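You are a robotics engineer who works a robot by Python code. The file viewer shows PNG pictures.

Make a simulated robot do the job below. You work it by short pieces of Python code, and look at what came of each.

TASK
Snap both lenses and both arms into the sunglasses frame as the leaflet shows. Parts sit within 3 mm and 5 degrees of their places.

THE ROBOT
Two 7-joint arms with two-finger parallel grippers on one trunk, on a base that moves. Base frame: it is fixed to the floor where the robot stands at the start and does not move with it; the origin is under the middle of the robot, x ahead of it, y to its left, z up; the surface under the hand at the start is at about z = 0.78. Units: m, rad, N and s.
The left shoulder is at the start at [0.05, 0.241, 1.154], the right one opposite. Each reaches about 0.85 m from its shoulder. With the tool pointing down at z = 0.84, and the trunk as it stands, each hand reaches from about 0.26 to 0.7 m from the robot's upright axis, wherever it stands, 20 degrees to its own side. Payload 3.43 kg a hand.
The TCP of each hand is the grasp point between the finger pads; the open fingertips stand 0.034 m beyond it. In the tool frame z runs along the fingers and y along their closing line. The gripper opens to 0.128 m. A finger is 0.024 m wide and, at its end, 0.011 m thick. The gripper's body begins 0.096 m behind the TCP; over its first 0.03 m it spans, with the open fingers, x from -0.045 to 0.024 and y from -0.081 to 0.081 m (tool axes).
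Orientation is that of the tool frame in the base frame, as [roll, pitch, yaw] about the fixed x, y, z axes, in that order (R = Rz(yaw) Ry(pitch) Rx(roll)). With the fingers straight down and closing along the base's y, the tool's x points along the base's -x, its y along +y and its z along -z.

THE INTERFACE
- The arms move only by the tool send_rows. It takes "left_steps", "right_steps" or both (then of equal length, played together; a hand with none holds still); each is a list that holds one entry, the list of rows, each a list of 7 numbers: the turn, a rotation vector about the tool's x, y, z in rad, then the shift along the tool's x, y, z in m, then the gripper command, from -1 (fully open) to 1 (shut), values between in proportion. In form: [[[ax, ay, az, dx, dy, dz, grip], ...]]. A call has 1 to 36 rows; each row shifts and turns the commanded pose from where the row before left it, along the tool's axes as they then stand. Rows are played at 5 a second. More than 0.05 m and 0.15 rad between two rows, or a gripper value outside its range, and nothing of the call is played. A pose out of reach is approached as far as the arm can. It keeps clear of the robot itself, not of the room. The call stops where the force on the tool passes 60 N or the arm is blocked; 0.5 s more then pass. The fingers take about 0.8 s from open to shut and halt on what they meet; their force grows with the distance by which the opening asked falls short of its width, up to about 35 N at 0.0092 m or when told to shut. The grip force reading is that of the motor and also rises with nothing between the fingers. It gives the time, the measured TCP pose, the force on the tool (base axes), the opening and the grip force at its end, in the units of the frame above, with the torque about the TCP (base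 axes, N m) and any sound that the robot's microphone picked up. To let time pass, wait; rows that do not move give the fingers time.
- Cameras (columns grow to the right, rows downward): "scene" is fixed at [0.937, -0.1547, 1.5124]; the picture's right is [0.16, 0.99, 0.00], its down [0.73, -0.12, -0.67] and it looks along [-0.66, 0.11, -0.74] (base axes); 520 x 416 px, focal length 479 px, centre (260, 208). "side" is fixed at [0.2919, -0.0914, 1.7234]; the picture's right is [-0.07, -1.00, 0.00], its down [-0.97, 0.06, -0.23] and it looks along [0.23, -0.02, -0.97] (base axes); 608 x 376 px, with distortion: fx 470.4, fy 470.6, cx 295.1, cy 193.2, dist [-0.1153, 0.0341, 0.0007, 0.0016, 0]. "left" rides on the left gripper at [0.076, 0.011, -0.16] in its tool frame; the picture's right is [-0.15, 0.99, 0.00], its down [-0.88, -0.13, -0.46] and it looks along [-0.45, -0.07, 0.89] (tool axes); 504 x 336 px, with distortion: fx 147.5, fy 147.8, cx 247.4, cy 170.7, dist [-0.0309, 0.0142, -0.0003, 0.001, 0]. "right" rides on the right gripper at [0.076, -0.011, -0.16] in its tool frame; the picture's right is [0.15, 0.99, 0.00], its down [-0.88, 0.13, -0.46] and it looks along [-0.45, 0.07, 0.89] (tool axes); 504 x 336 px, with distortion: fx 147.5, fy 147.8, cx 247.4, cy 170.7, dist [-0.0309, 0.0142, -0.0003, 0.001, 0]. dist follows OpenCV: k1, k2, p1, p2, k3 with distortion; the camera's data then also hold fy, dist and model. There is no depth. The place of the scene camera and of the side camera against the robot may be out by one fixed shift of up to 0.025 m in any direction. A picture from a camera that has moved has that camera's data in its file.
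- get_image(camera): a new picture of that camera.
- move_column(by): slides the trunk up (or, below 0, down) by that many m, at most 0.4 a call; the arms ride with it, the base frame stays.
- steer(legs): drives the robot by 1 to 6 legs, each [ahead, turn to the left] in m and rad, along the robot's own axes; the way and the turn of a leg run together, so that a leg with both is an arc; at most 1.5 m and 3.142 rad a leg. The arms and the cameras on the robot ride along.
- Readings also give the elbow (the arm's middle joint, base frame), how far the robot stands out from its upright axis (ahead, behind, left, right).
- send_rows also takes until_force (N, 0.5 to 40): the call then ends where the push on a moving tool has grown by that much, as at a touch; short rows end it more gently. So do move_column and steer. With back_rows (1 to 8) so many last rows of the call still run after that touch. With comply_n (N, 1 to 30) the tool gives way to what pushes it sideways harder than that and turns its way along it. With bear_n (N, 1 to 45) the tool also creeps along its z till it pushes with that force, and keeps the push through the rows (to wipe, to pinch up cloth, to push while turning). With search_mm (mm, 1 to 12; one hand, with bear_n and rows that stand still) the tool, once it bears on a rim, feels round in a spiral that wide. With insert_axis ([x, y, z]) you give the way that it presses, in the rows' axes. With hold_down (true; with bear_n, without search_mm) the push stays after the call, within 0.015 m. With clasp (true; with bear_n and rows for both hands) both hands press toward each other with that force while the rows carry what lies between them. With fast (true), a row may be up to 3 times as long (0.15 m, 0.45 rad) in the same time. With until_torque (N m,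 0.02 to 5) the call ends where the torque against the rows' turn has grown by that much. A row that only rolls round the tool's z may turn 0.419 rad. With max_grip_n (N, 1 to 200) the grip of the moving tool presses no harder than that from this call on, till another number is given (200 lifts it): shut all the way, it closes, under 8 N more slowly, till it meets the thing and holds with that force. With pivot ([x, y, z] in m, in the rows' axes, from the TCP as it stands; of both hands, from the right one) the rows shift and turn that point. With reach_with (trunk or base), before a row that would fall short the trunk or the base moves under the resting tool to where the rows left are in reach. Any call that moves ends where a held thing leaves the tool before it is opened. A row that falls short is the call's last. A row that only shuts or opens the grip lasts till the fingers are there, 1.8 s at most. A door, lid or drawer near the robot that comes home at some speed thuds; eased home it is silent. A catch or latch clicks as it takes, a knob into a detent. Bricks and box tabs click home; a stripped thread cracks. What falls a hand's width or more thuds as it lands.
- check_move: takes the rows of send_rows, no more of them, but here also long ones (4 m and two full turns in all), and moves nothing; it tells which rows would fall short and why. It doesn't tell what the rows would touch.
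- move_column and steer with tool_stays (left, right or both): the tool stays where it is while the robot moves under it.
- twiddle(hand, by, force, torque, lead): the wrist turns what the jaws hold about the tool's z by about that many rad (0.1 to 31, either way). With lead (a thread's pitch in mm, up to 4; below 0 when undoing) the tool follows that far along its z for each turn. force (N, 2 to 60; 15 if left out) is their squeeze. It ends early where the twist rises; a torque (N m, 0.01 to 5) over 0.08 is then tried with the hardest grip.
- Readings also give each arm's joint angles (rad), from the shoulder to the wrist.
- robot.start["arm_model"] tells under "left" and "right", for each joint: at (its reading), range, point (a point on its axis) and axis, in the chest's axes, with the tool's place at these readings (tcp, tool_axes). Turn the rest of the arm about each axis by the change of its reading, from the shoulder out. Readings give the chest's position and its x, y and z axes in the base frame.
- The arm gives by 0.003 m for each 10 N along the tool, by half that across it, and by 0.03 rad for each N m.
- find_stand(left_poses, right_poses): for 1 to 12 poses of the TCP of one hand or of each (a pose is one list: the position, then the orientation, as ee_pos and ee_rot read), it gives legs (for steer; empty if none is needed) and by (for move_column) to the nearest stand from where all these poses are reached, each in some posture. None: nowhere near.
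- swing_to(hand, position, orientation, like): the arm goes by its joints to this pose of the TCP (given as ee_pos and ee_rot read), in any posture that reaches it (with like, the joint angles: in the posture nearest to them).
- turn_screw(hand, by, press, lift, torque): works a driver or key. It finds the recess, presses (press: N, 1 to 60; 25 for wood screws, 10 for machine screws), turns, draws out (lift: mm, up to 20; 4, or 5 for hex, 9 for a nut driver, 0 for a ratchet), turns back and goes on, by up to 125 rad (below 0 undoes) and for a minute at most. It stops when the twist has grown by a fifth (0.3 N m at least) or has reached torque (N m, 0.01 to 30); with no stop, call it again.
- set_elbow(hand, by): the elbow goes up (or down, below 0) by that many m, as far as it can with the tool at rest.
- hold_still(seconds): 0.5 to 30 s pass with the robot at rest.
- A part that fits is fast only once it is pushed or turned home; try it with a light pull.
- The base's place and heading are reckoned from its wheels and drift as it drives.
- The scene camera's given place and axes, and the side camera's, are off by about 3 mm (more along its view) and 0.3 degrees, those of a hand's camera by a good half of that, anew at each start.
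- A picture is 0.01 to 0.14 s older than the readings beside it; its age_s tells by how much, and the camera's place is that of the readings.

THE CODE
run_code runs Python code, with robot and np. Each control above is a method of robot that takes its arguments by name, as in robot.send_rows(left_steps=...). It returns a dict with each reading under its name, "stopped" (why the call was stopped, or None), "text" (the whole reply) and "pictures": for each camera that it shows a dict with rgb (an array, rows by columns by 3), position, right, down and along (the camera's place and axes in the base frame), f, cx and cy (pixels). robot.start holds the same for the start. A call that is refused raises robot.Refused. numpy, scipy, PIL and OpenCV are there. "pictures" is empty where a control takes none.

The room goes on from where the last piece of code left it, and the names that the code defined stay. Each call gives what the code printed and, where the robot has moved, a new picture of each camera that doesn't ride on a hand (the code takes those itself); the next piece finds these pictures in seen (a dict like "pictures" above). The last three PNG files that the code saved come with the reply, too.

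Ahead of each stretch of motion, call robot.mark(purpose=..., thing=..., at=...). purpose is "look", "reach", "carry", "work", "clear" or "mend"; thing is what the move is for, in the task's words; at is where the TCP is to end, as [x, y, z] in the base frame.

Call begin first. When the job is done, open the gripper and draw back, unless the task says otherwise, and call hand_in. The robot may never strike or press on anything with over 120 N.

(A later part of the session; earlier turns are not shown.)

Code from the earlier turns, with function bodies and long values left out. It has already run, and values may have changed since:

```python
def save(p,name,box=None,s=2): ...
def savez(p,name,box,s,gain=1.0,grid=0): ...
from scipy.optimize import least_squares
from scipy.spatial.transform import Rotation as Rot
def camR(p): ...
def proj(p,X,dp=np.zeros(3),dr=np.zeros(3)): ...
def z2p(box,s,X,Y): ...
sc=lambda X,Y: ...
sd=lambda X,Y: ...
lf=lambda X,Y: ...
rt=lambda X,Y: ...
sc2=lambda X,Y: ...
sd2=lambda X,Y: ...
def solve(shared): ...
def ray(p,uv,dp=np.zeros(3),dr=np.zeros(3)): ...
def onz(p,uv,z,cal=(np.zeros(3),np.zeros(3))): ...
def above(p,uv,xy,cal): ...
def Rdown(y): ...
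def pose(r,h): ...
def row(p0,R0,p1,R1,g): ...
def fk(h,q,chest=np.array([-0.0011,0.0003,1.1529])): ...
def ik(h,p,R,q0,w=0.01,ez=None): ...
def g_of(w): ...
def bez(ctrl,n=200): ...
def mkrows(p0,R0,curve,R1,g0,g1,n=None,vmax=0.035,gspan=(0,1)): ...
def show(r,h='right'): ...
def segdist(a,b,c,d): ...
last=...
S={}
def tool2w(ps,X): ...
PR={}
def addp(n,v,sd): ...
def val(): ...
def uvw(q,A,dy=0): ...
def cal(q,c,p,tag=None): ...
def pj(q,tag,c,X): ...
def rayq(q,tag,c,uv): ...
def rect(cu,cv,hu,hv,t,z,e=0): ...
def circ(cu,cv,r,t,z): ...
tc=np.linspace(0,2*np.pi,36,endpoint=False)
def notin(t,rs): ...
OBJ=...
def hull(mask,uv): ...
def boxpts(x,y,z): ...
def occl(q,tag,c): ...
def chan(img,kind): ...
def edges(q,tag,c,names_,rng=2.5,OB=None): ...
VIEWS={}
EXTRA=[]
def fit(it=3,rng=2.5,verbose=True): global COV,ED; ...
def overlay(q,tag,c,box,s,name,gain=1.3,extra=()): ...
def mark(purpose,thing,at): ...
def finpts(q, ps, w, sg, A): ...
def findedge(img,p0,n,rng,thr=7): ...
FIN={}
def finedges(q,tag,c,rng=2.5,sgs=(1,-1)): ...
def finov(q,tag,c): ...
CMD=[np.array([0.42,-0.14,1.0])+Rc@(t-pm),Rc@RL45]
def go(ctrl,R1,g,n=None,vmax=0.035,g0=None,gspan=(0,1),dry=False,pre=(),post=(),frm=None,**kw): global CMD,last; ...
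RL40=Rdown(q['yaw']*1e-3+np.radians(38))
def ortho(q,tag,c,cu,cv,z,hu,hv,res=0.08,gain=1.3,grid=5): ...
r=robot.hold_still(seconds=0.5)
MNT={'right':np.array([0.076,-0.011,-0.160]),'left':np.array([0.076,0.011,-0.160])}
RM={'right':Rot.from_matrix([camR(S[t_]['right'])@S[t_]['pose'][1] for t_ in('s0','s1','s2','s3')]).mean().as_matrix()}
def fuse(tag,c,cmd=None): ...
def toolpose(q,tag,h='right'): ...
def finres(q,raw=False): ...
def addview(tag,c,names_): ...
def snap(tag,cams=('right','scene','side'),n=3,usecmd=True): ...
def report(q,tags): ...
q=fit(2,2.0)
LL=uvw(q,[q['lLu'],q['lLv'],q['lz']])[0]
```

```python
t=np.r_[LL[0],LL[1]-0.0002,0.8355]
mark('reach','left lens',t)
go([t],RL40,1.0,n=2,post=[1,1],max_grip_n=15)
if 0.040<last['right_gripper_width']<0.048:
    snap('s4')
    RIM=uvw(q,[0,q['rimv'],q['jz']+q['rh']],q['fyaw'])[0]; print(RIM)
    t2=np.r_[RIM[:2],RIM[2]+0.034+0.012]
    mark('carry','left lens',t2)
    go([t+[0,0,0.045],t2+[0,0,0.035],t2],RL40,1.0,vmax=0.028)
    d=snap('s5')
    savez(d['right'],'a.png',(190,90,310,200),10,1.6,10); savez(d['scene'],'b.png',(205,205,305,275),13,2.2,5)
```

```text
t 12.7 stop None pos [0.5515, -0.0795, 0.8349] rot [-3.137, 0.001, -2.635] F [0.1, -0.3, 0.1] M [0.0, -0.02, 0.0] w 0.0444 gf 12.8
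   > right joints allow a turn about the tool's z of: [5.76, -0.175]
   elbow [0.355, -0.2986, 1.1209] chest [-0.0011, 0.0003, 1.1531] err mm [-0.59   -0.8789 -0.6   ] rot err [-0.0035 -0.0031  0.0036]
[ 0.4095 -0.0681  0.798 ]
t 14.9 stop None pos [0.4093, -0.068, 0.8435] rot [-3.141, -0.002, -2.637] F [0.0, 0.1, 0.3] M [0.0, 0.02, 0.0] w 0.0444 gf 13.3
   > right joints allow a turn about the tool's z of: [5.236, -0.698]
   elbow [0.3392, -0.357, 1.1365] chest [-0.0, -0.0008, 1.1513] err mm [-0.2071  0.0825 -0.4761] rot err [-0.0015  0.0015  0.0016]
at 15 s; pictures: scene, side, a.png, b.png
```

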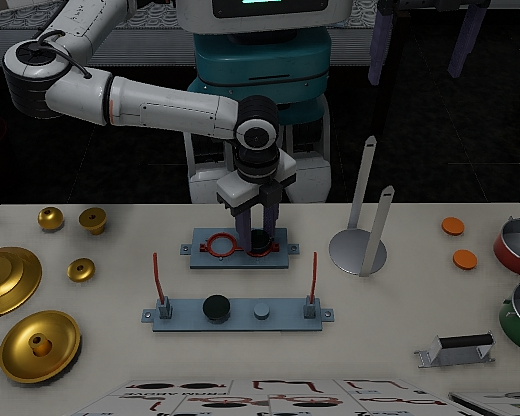

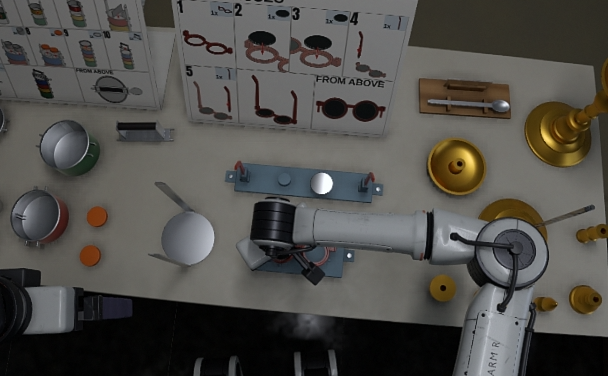

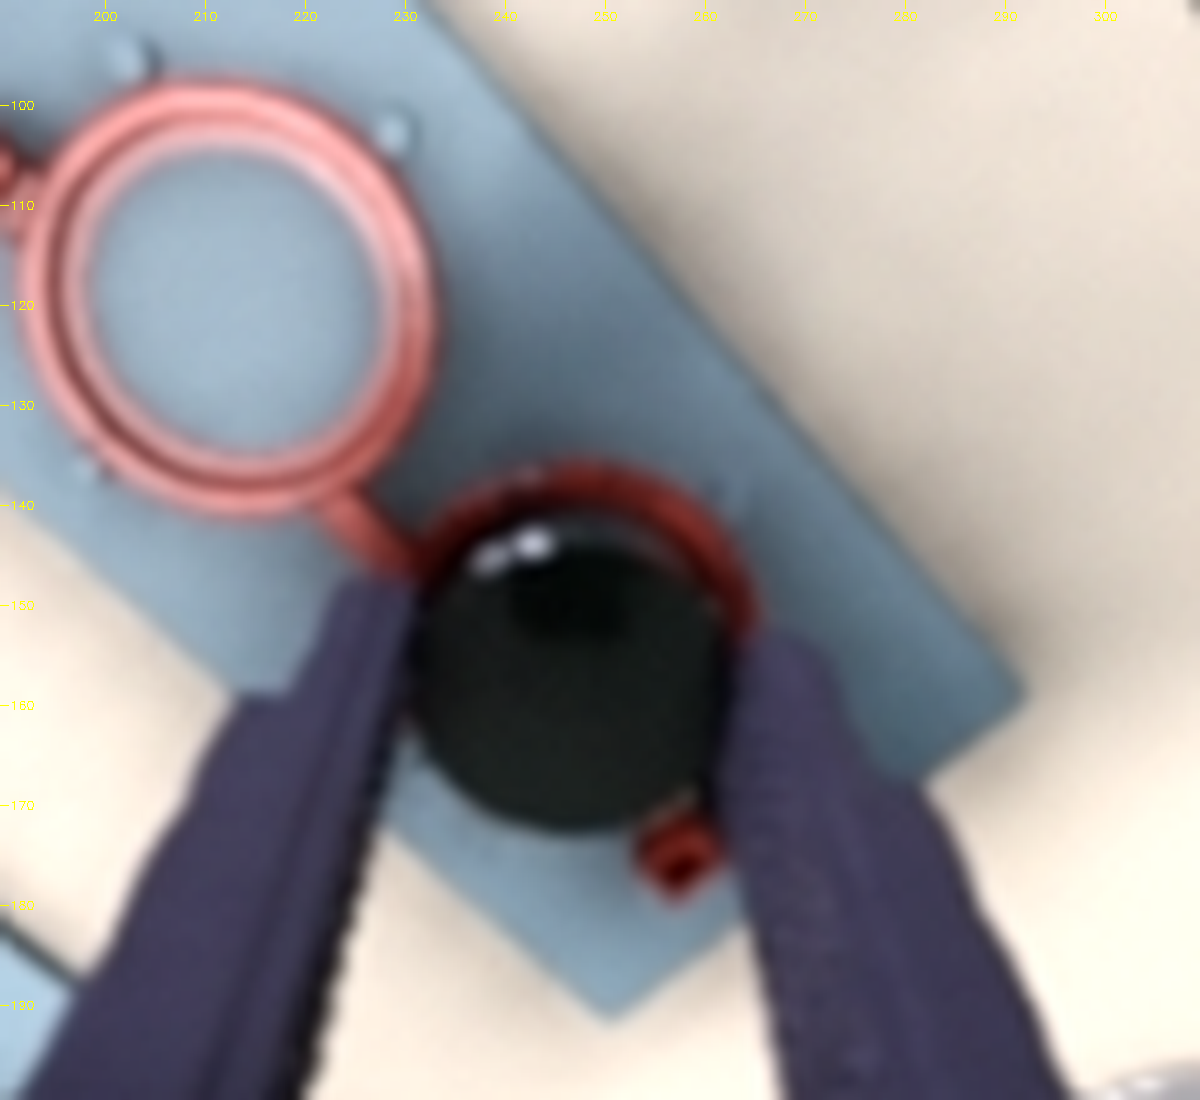

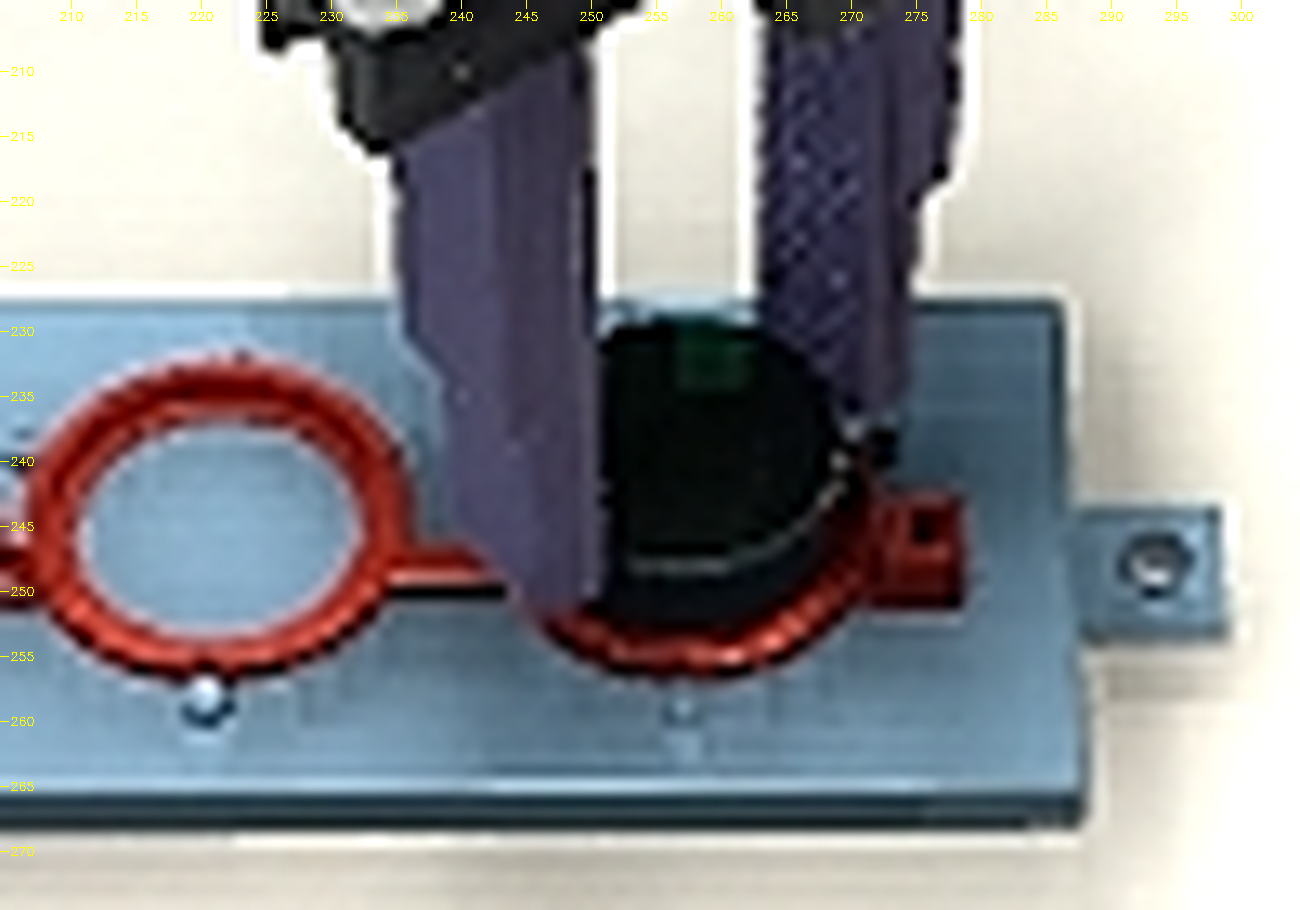

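```python
addview('s4','right',['jig','rack','roL','riL','roR','riR']); addview('s5','right',['jig','rack','roR','riR'])
q=val(); finedges(q,'s5','scene',1.5)
q=fit(2,2.0); report(q,['s3','s4','s5'])
def lens_in_hand(q,tags,x0=(0,0,30.5)):
    def pts(v,tag,t,l): return tool2w(toolpose(q,tag),np.stack([v[0]+22.4*np.cos(t),v[1]+22.4*np.sin(t),v[2]+(1-l)*2.8+v[3]*np.cos(t)],1)*1e-3)
    v=np.r_[x0,0.]
    for it in range(2):
        D=[]
        for tag,c,t in tags:
            a=pj(q,tag,c,pts(v,tag,t,1)); b=pj(q,tag,c,pts(v,tag,t,0)); ce=pj(q,tag,c,pts(v,tag,tc,1)).mean(0)
            tn=pj(q,tag,c,pts(v,tag,t+1e-3,1))-a; nn=np.stack([tn[:,1],-tn[:,0]],1); nn/=np.linalg.norm(nn,axis=1)[:,None]; nn*=np.sign(((a-ce)*nn).sum(1))[:,None]
            lv=(((a-b)*nn).sum(1)>0)*1.; p0=np.where(lv[:,None]>0,a,b)
            E=[findedge(S[tag][c]['rgb'],p0[i],nn[i],1.5,8) for i in range(len(t))]; k=[i for i in range(len(t)) if E[i] is not None]
            if k: D.append((tag,c,t[k],lv[k],nn[k],np.array([E[i] for i in k])))
        def f(v): return np.r_[np.concatenate([((pj(q,tag,c,pts(v,tag,t,lv))-E)*nn).sum(1)/0.3 for tag,c,t,lv,nn,E in D]),(v-np.r_[x0,0])/[1,0.3,0.7,0.4]]
        s=least_squares(f,v,loss='soft_l1'); v=s.x
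    print('lens in hand',v,'res',np.round(s.fun*0.3,1)); return v,pts
LL=uvw(q,[q['lLu'],q['lLv'],q['lz']])[0]; ps=toolpose(q,'s4'); x0=1e3*ps[1].T@(LL-ps[0]); print('from pick',x0)
v,pts=lens_in_hand(q,[('s5','right',np.radians(np.arange(150,245,8.))),('s5','scene',np.radians(np.arange(35,110,8.)))],(x0[0],0,x0[2]))
ps=toolpose(q,'s5'); c=tool2w(ps,v[:3]*1e-3)[0]; RIM=uvw(q,[0,q['rimv'],q['jz']+q['rh']],q['fyaw'])[0]; print('lens',c,'rim',RIM,(RIM-c)*1e3)
overlay(q,'s5','right',(190,90,310,200),10,'a.png',1.8,[pts(v,'s5',tc,1),OBJ['roL'][0](q,tc,1),OBJ['roL'][0](q,tc,0)])
overlay(q,'s5','scene',(225,215,295,270),16,'b.png',2.2,[pts(v,'s5',tc,1),OBJ['roL'][0](q,tc,1)])
```

```text
cost 162.09356349154734 1838
ox=404.11±0.38, oy=-101.00±0.36, yaw=-159.98±2.00, zt=781.05±0.75, ju=0.29±0.10, jv=-0.03±0.15, jhu=44.51±0.18, jhv=89.33±0.28, jz=11.12±0.49, fyaw=0.83±1.80, ru=139.71±0.31, rv=0.06±0.33, rhu=30.03±0.19, rhv=139.59±0.44, rz=4.85±0.70, ryaw=1.65±1.74, lLu=142.52±0.34, lLv=45.91±0.28, lRu=136.07±0.39, lRv=-34.99±0.32, lr=22.21±0.23, lz=23.37±0.52, lt=2.74±0.46, rimv=33.45±0.09, ro=27.02±0.13, rh=5.62±0.32, ri=20.94±0.12, lh=1.44±0.41, scenep0=0.23±1.79, scener0=-0.43±2.25, scenep1=0.93±1.82, scener1=1.16±1.82, scenep2=-3.95±2.61, scener2=0.16±1.43, scenepp=-0.28±0.25, scenebplate=-0.01±0.11, sceneblens=0.10±0.14, scenebrim=0.22±0.07, sidep0=0.02±1.79, sider0=2.25±2.64, sidep1=1.44±1.84, sider1=-0.51±2.42, sidep2=0.72±2.51, sider2=-2.21±1.87, sidepp=-0.29±0.25, sidebplate=0.20±0.09, sideblens=0.18±0.13, sidebrim=0.38±0.07, leftp0=-0.17±0.54, leftr0=0.24±2.44, leftp1=2.20±0.63, leftr1=3.05±2.17, leftp2=0.46±1.06, leftr2=-0.27±1.95, leftpp=-0.21±0.23, leftbplate=0.03±0.11, leftblens=0.00±0.25, leftbrim=0.44±0.07, rightp0=-0.82±0.40, rightr0=-1.47±1.96, rightp1=-2.36±0.48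, rightr1=-5.56±1.66, rightp2=0.71±0.67, rightr2=0.50±1.44, rightpp=-0.27±0.19, rightbplate=0.06±0.10, rightblens=-0.08±0.11, rightbrim=0.35±0.08, sh0=12.51±2.43, sh1=2.26±2.08, sh2=-13.11±2.85, fw=11.68±0.16, ft=33.97±0.39, fg=0.62±0.20, scenebfin=0.05±0.13, sidebfin=-0.00±0.25, leftbfin=-0.02±0.17, rightbfin=-0.26±0.15
s3 est [551.4 -77.7 833.9] ee- [ 0.2 -0.7 -1.4] cam- [-1.4 -1.1 -0.1] cmd- [ 0.4 -0.5  0.6] fk- [-1.6 -0.1 -0.6]
s4 est [551.8 -79.1 833.8] ee- [-0.3 -0.4  1.1] cam- [ 0.2 -0.9 -1.6] cmd- [0.3 0.5 1.7] fk- [-1.5  0.4 -0.5]
s5 est [409.9 -68.4 843.1] ee- [-0.6  0.4  0.4] cam- [ 0.9 -0.1 -1.2] cmd- [-0.4  0.3  0.9] fk- [-0.6 -0.5 -0.2]
from pick [-0.7185  0.5819 29.4147]
lens in hand [ 0.5334  0.0389 29.3575 -0.1264] res [ 0.3 -0.1  0.   0.   0.1  0.2  0.  -0.   0.1 -0.  -0.1 -0.4  0.  -0.  -0.1  0.3  0.  -0.  -0.  -0.1 -0.2 -0.5  0.4  0.  -0.  -0.1]
lens [ 0.4094 -0.0686  0.8137] rim [ 0.4094 -0.068   0.7978] [  0.0403   0.6099 -15.9305]
at 15 s; pictures: a.png, b.png
```

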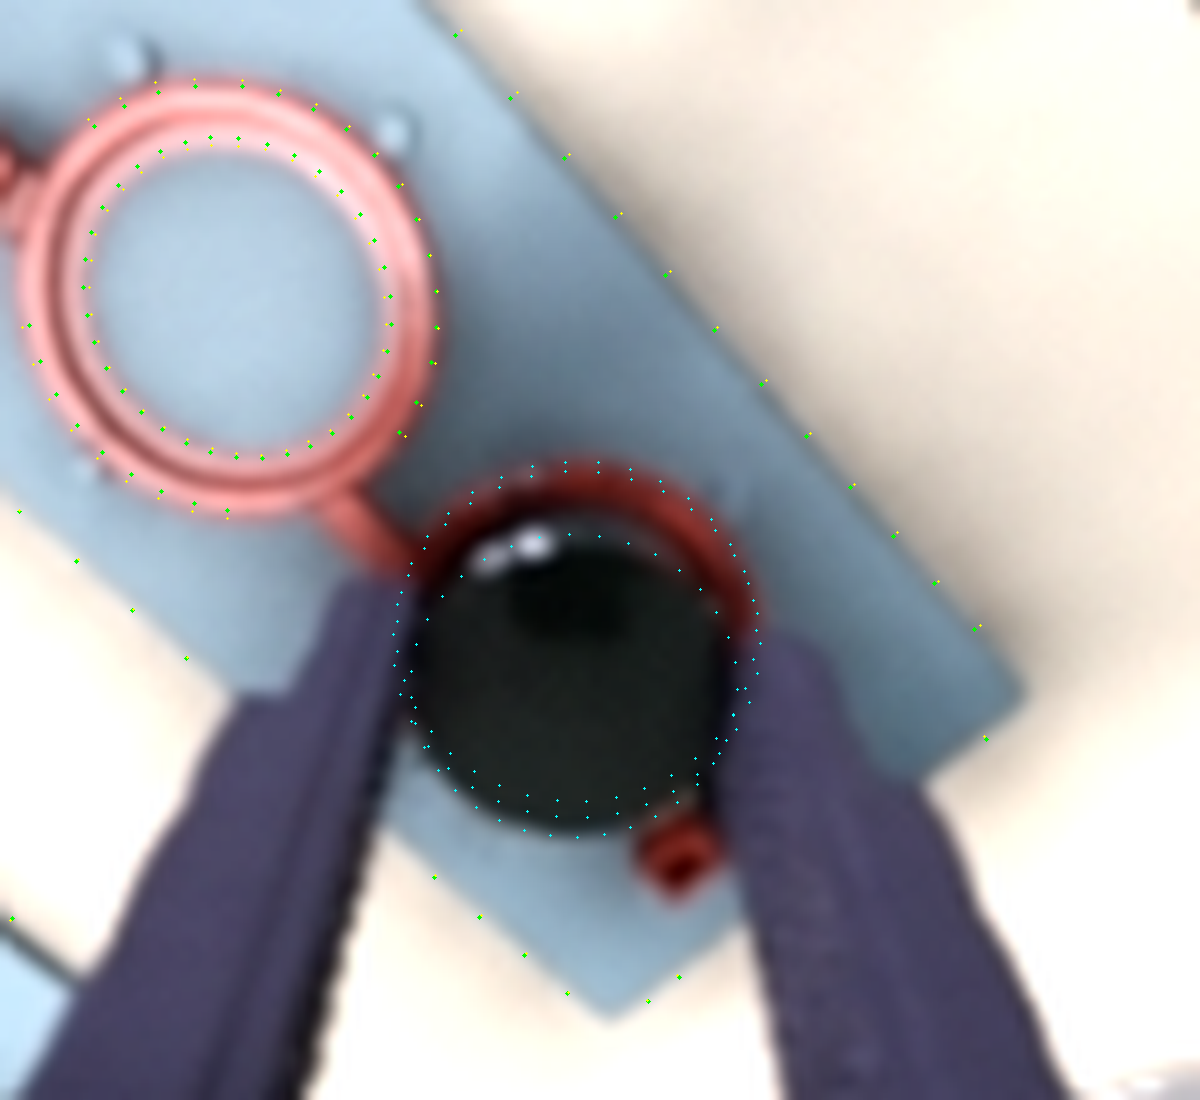

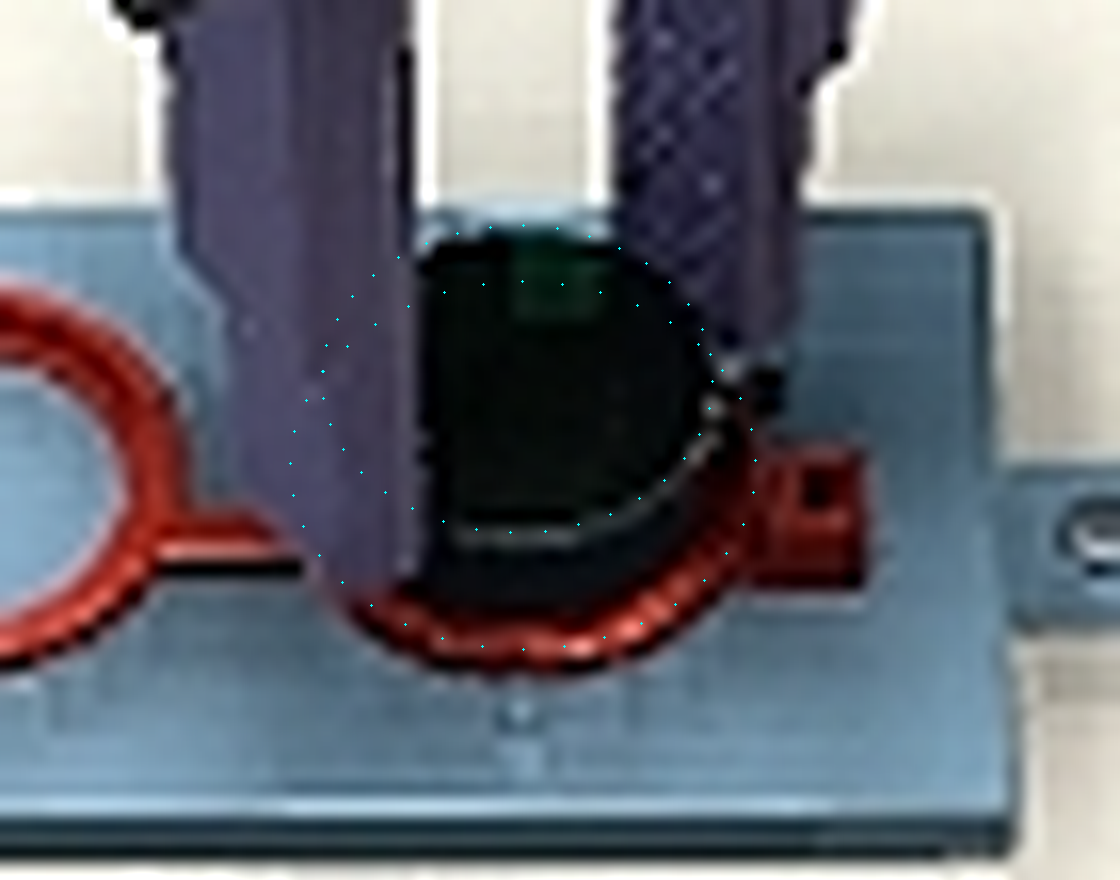

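```python
t=np.r_[CMD[0][0]-0.0002,CMD[0][1]+0.0005,0.8312]
mark('carry','left lens',t)
go([t],RL40,1.0,n=5,until_force=3)
d=snap('s6',usecmd=False)
savez(d['right'],'a.png',(200,115,290,195),13,2.2,10); savez(d['scene'],'b.png',(225,215,295,270),16,2.5,5)
print(d['fk'],d['pose'][0])
```

```text
t 16.3 stop None pos [0.4095, -0.068, 0.8321] rot [-3.141, 0.0, -2.637] F [0.1, 0.3, 2.4] M [-0.04, -0.05, -0.05] w 0.0444 gf 13.7
   > right joints allow a turn about the tool's z of: [5.236, -0.698]
   elbow [0.3406, -0.3528, 1.1296] chest [-0.0001, -0.0008, 1.1513] err mm [ 0.1929 -0.4175  0.9   ] rot err [-0.0005 -0.0003  0.0016]
[ 0.4088 -0.068   0.8315] [ 0.4093 -0.0678  0.8317]
at 16 s; pictures: scene, side, a.png, b.png
```

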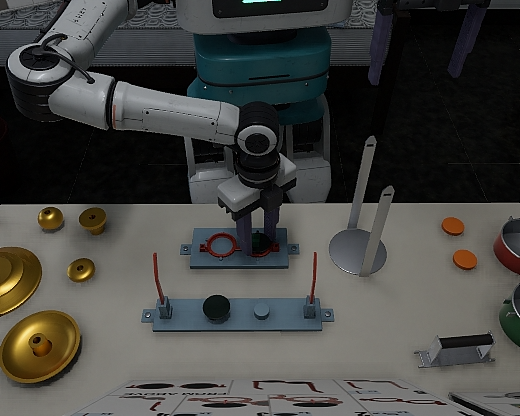

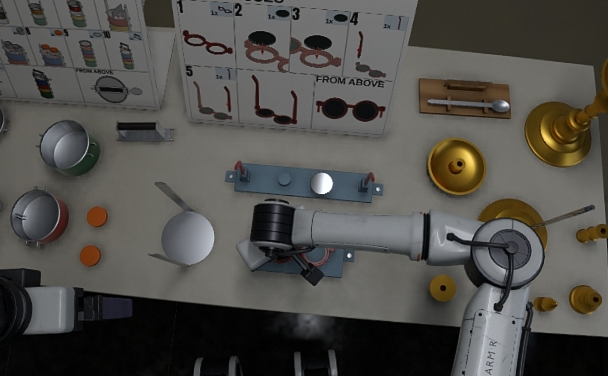

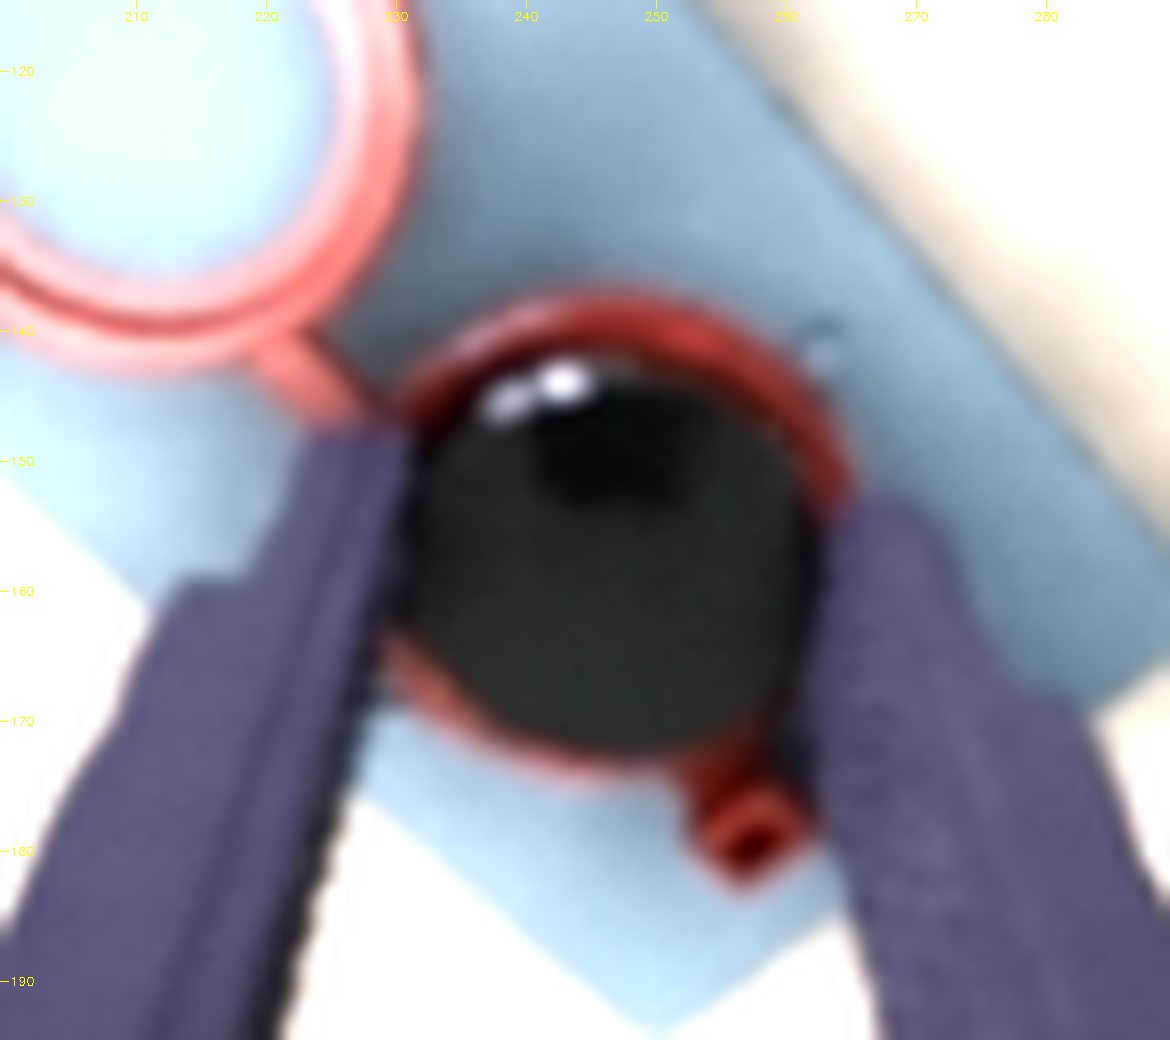

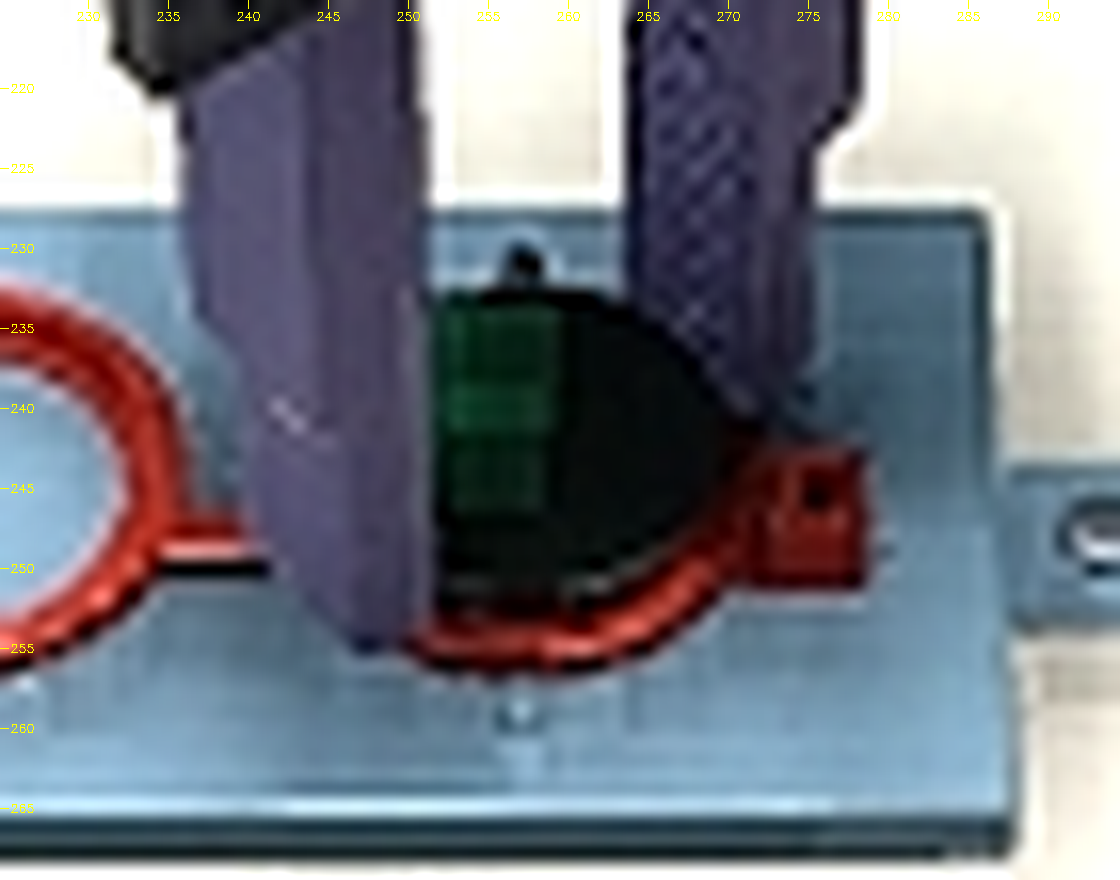

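```python
t=CMD[0]+[0,0,0.008]
mark('clear','left lens',t)
gw=g_of(0.051)
go([t],RL40,gw,n=3,pre=[gw])
d=snap('s7')
savez(d['right'],'a.png',(200,115,290,195),13,2.2,10); savez(d['scene'],'b.png',(225,215,295,270),16,2.5,5)
print(d['fk'],d['pose'][0])
```

```text
t 17.8 stop None pos [0.4093, -0.0679, 0.8393] rot [-3.139, 0.0, -2.636] F [-0.7, -1.0, -0.2] M [0.01, -0.01, 0.08] w 0.0508 gf 0.1
   > right joints allow a turn about the tool's z of: [5.236, -0.698]
   elbow [0.3413, -0.3524, 1.1329] chest [-0.0, -0.0008, 1.1513] err mm [-0.0071 -0.3175  0.1   ] rot err [-0.0023 -0.0013  0.0026]
[ 0.4093 -0.0686  0.8388] [ 0.4095 -0.0678  0.8387]
at 18 s; pictures: scene, side, a.png, b.png
```

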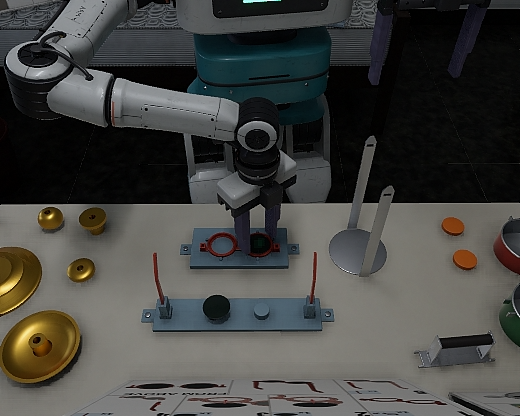

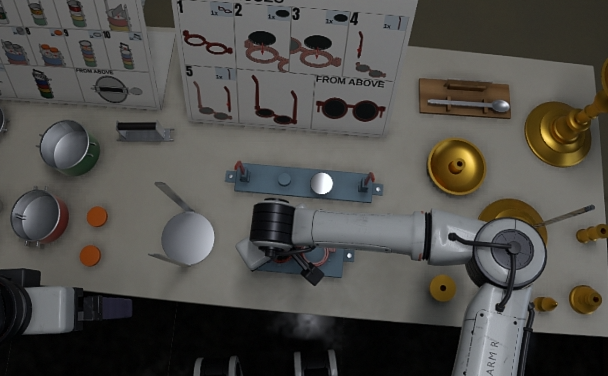

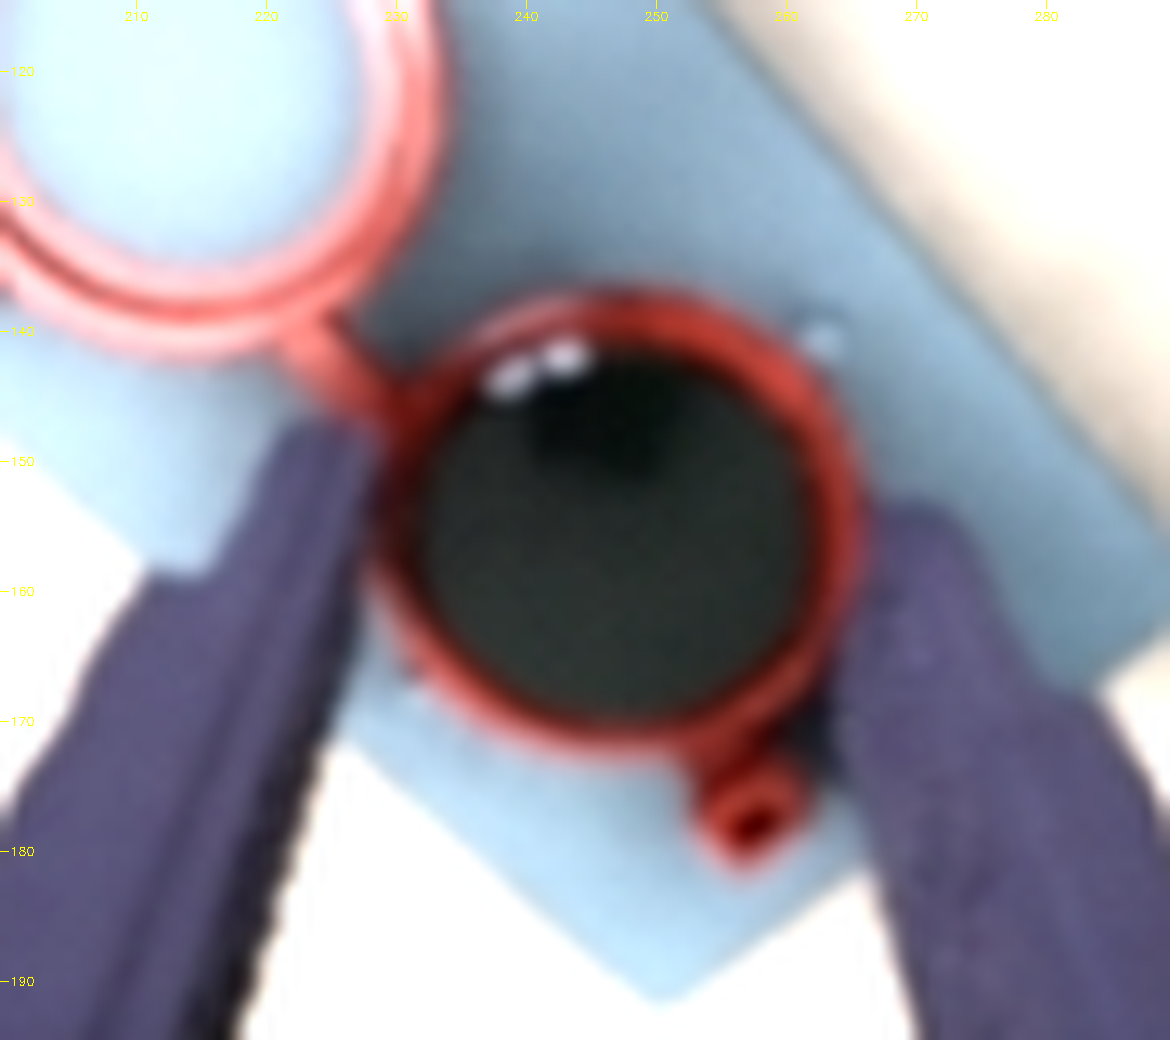

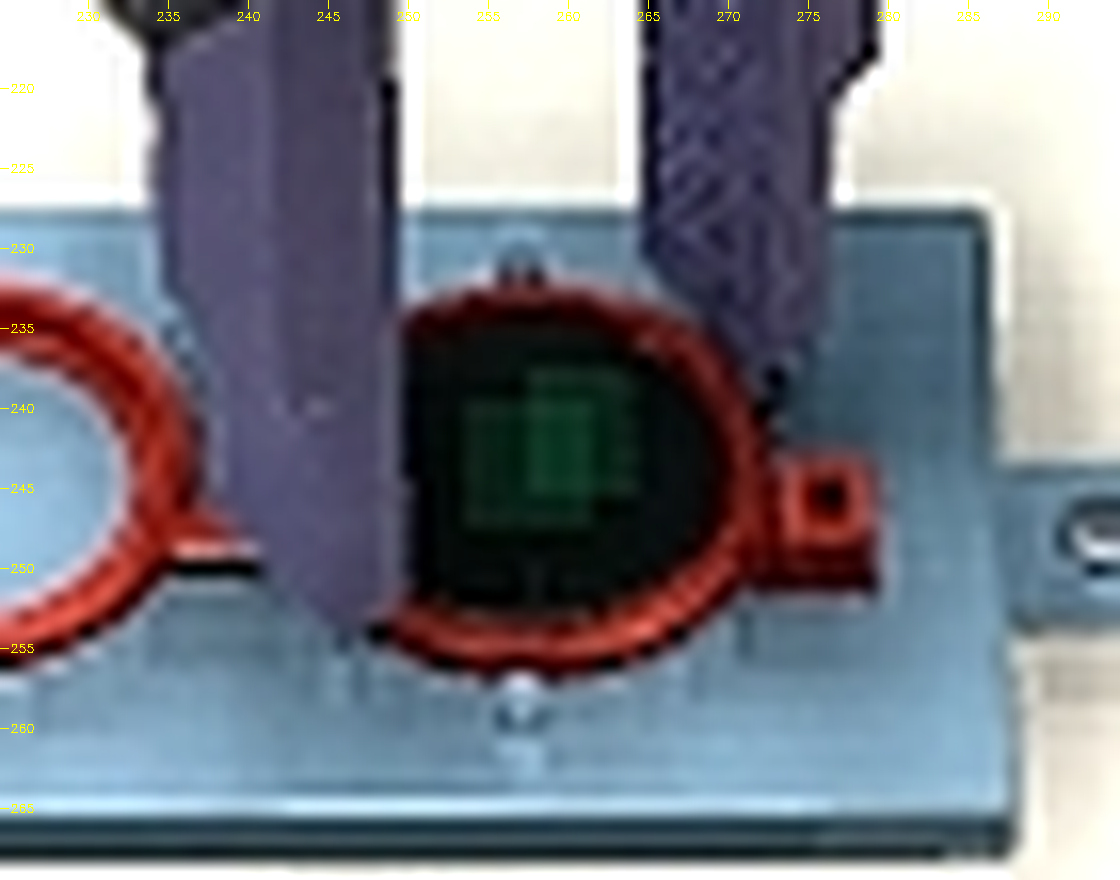

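```python
t=np.r_[CMD[0][0]+0.0002,CMD[0][1]+0.0007,0.8255]
mark('work','left lens',t)
go([t],RL40,1.0,n=9,pre=[1],until_force=22,max_grip_n=200)
print(fk('right',last['right_joint angles'],np.array(last['chest position']))[0]); print(last.keys())
```

```text
t 20.6 stop None pos [0.4089, -0.0674, 0.83] rot [-3.138, 0.0, -2.636] F [-1.4, -1.7, 11.8] M [-0.09, 0.04, -0.02] w 0.0 gf 24.6
   > right joints allow a turn about the tool's z of: [5.411, -0.698]
   > heard: snap
   elbow [0.3393, -0.3514, 1.1283] chest [-0.0001, -0.0012, 1.1524] err mm [-0.6071 -0.5175  4.5   ] rot err [-0.0031 -0.0017  0.0026]
[ 0.4094 -0.0683  0.8311]
dict_keys(['stopped', 'text', 'clock', 'left_ee_pos', 'left_ee_rot', 'left_ft_force', 'left_moment', 'left_gripper_width', 'left_gripper_force', 'left_joint angles', 'left_elbow', 'right_ee_pos', 'right_ee_rot', 'right_ft_force', 'right_moment', 'right_gripper_width', 'right_gripper_force', 'right_joint angles', 'right_elbow', "right joints allow a turn about the tool's z of", 'trunk travel left (down, up)', 'robot x, y, heading', 'stands out', 'chest position', 'chest axes', 'heard', 'pictures'])
at 21 s; pictures: scene, side
```

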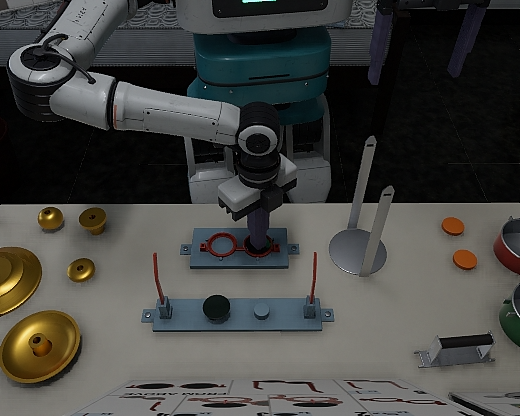

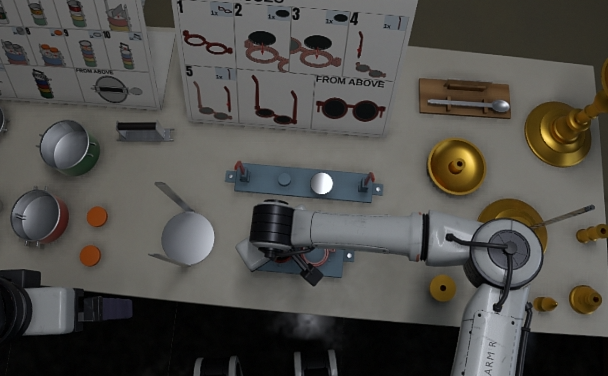

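```python
LR=uvw(q,[q['lRu'],q['lRv'],q['lz']])[0]; print(LR)
RR40=Rdown(q['yaw']*1e-3-np.radians(35))
t=np.r_[LR[:2],0.8355]
mark('reach','right lens',t)
go([CMD[0]+[0,0,0.045],CMD[0]+[0,0,0.05],t+[0,0,0.05],t+[0,0,0.04],t],RR40,g_of(0.060),g0=1.0,gspan=(0.15,1),n=16)
d=snap('s8')
savez(d['right'],'a.png',(110,0,330,200),6,1.4,10); savez(d['scene'],'b.png',(140,215,320,340),8,2.2,10)
print(d['fk'],d['pose'][0])
```

```text
[ 0.5329 -0.1572  0.8044]
t 24.1 stop None pos [0.5326, -0.1576, 0.8363] rot [3.14, 0.001, 2.372] F [0.7, 0.1, -0.7] M [-0.01, -0.01, 0.0] w 0.0601 gf 0.0
   > right joints allow a turn about the tool's z of: [4.538, -1.396]
   elbow [0.3304, -0.3691, 1.129] chest [-0.0001, 0.0004, 1.1572] err mm [-0.2674 -0.3813  0.8   ] rot err [ 0.0004 -0.0018  0.0013]
[ 0.5327 -0.1574  0.8355] [ 0.5332 -0.1572  0.8358]
at 24 s; pictures: scene, side, a.png, b.png
```

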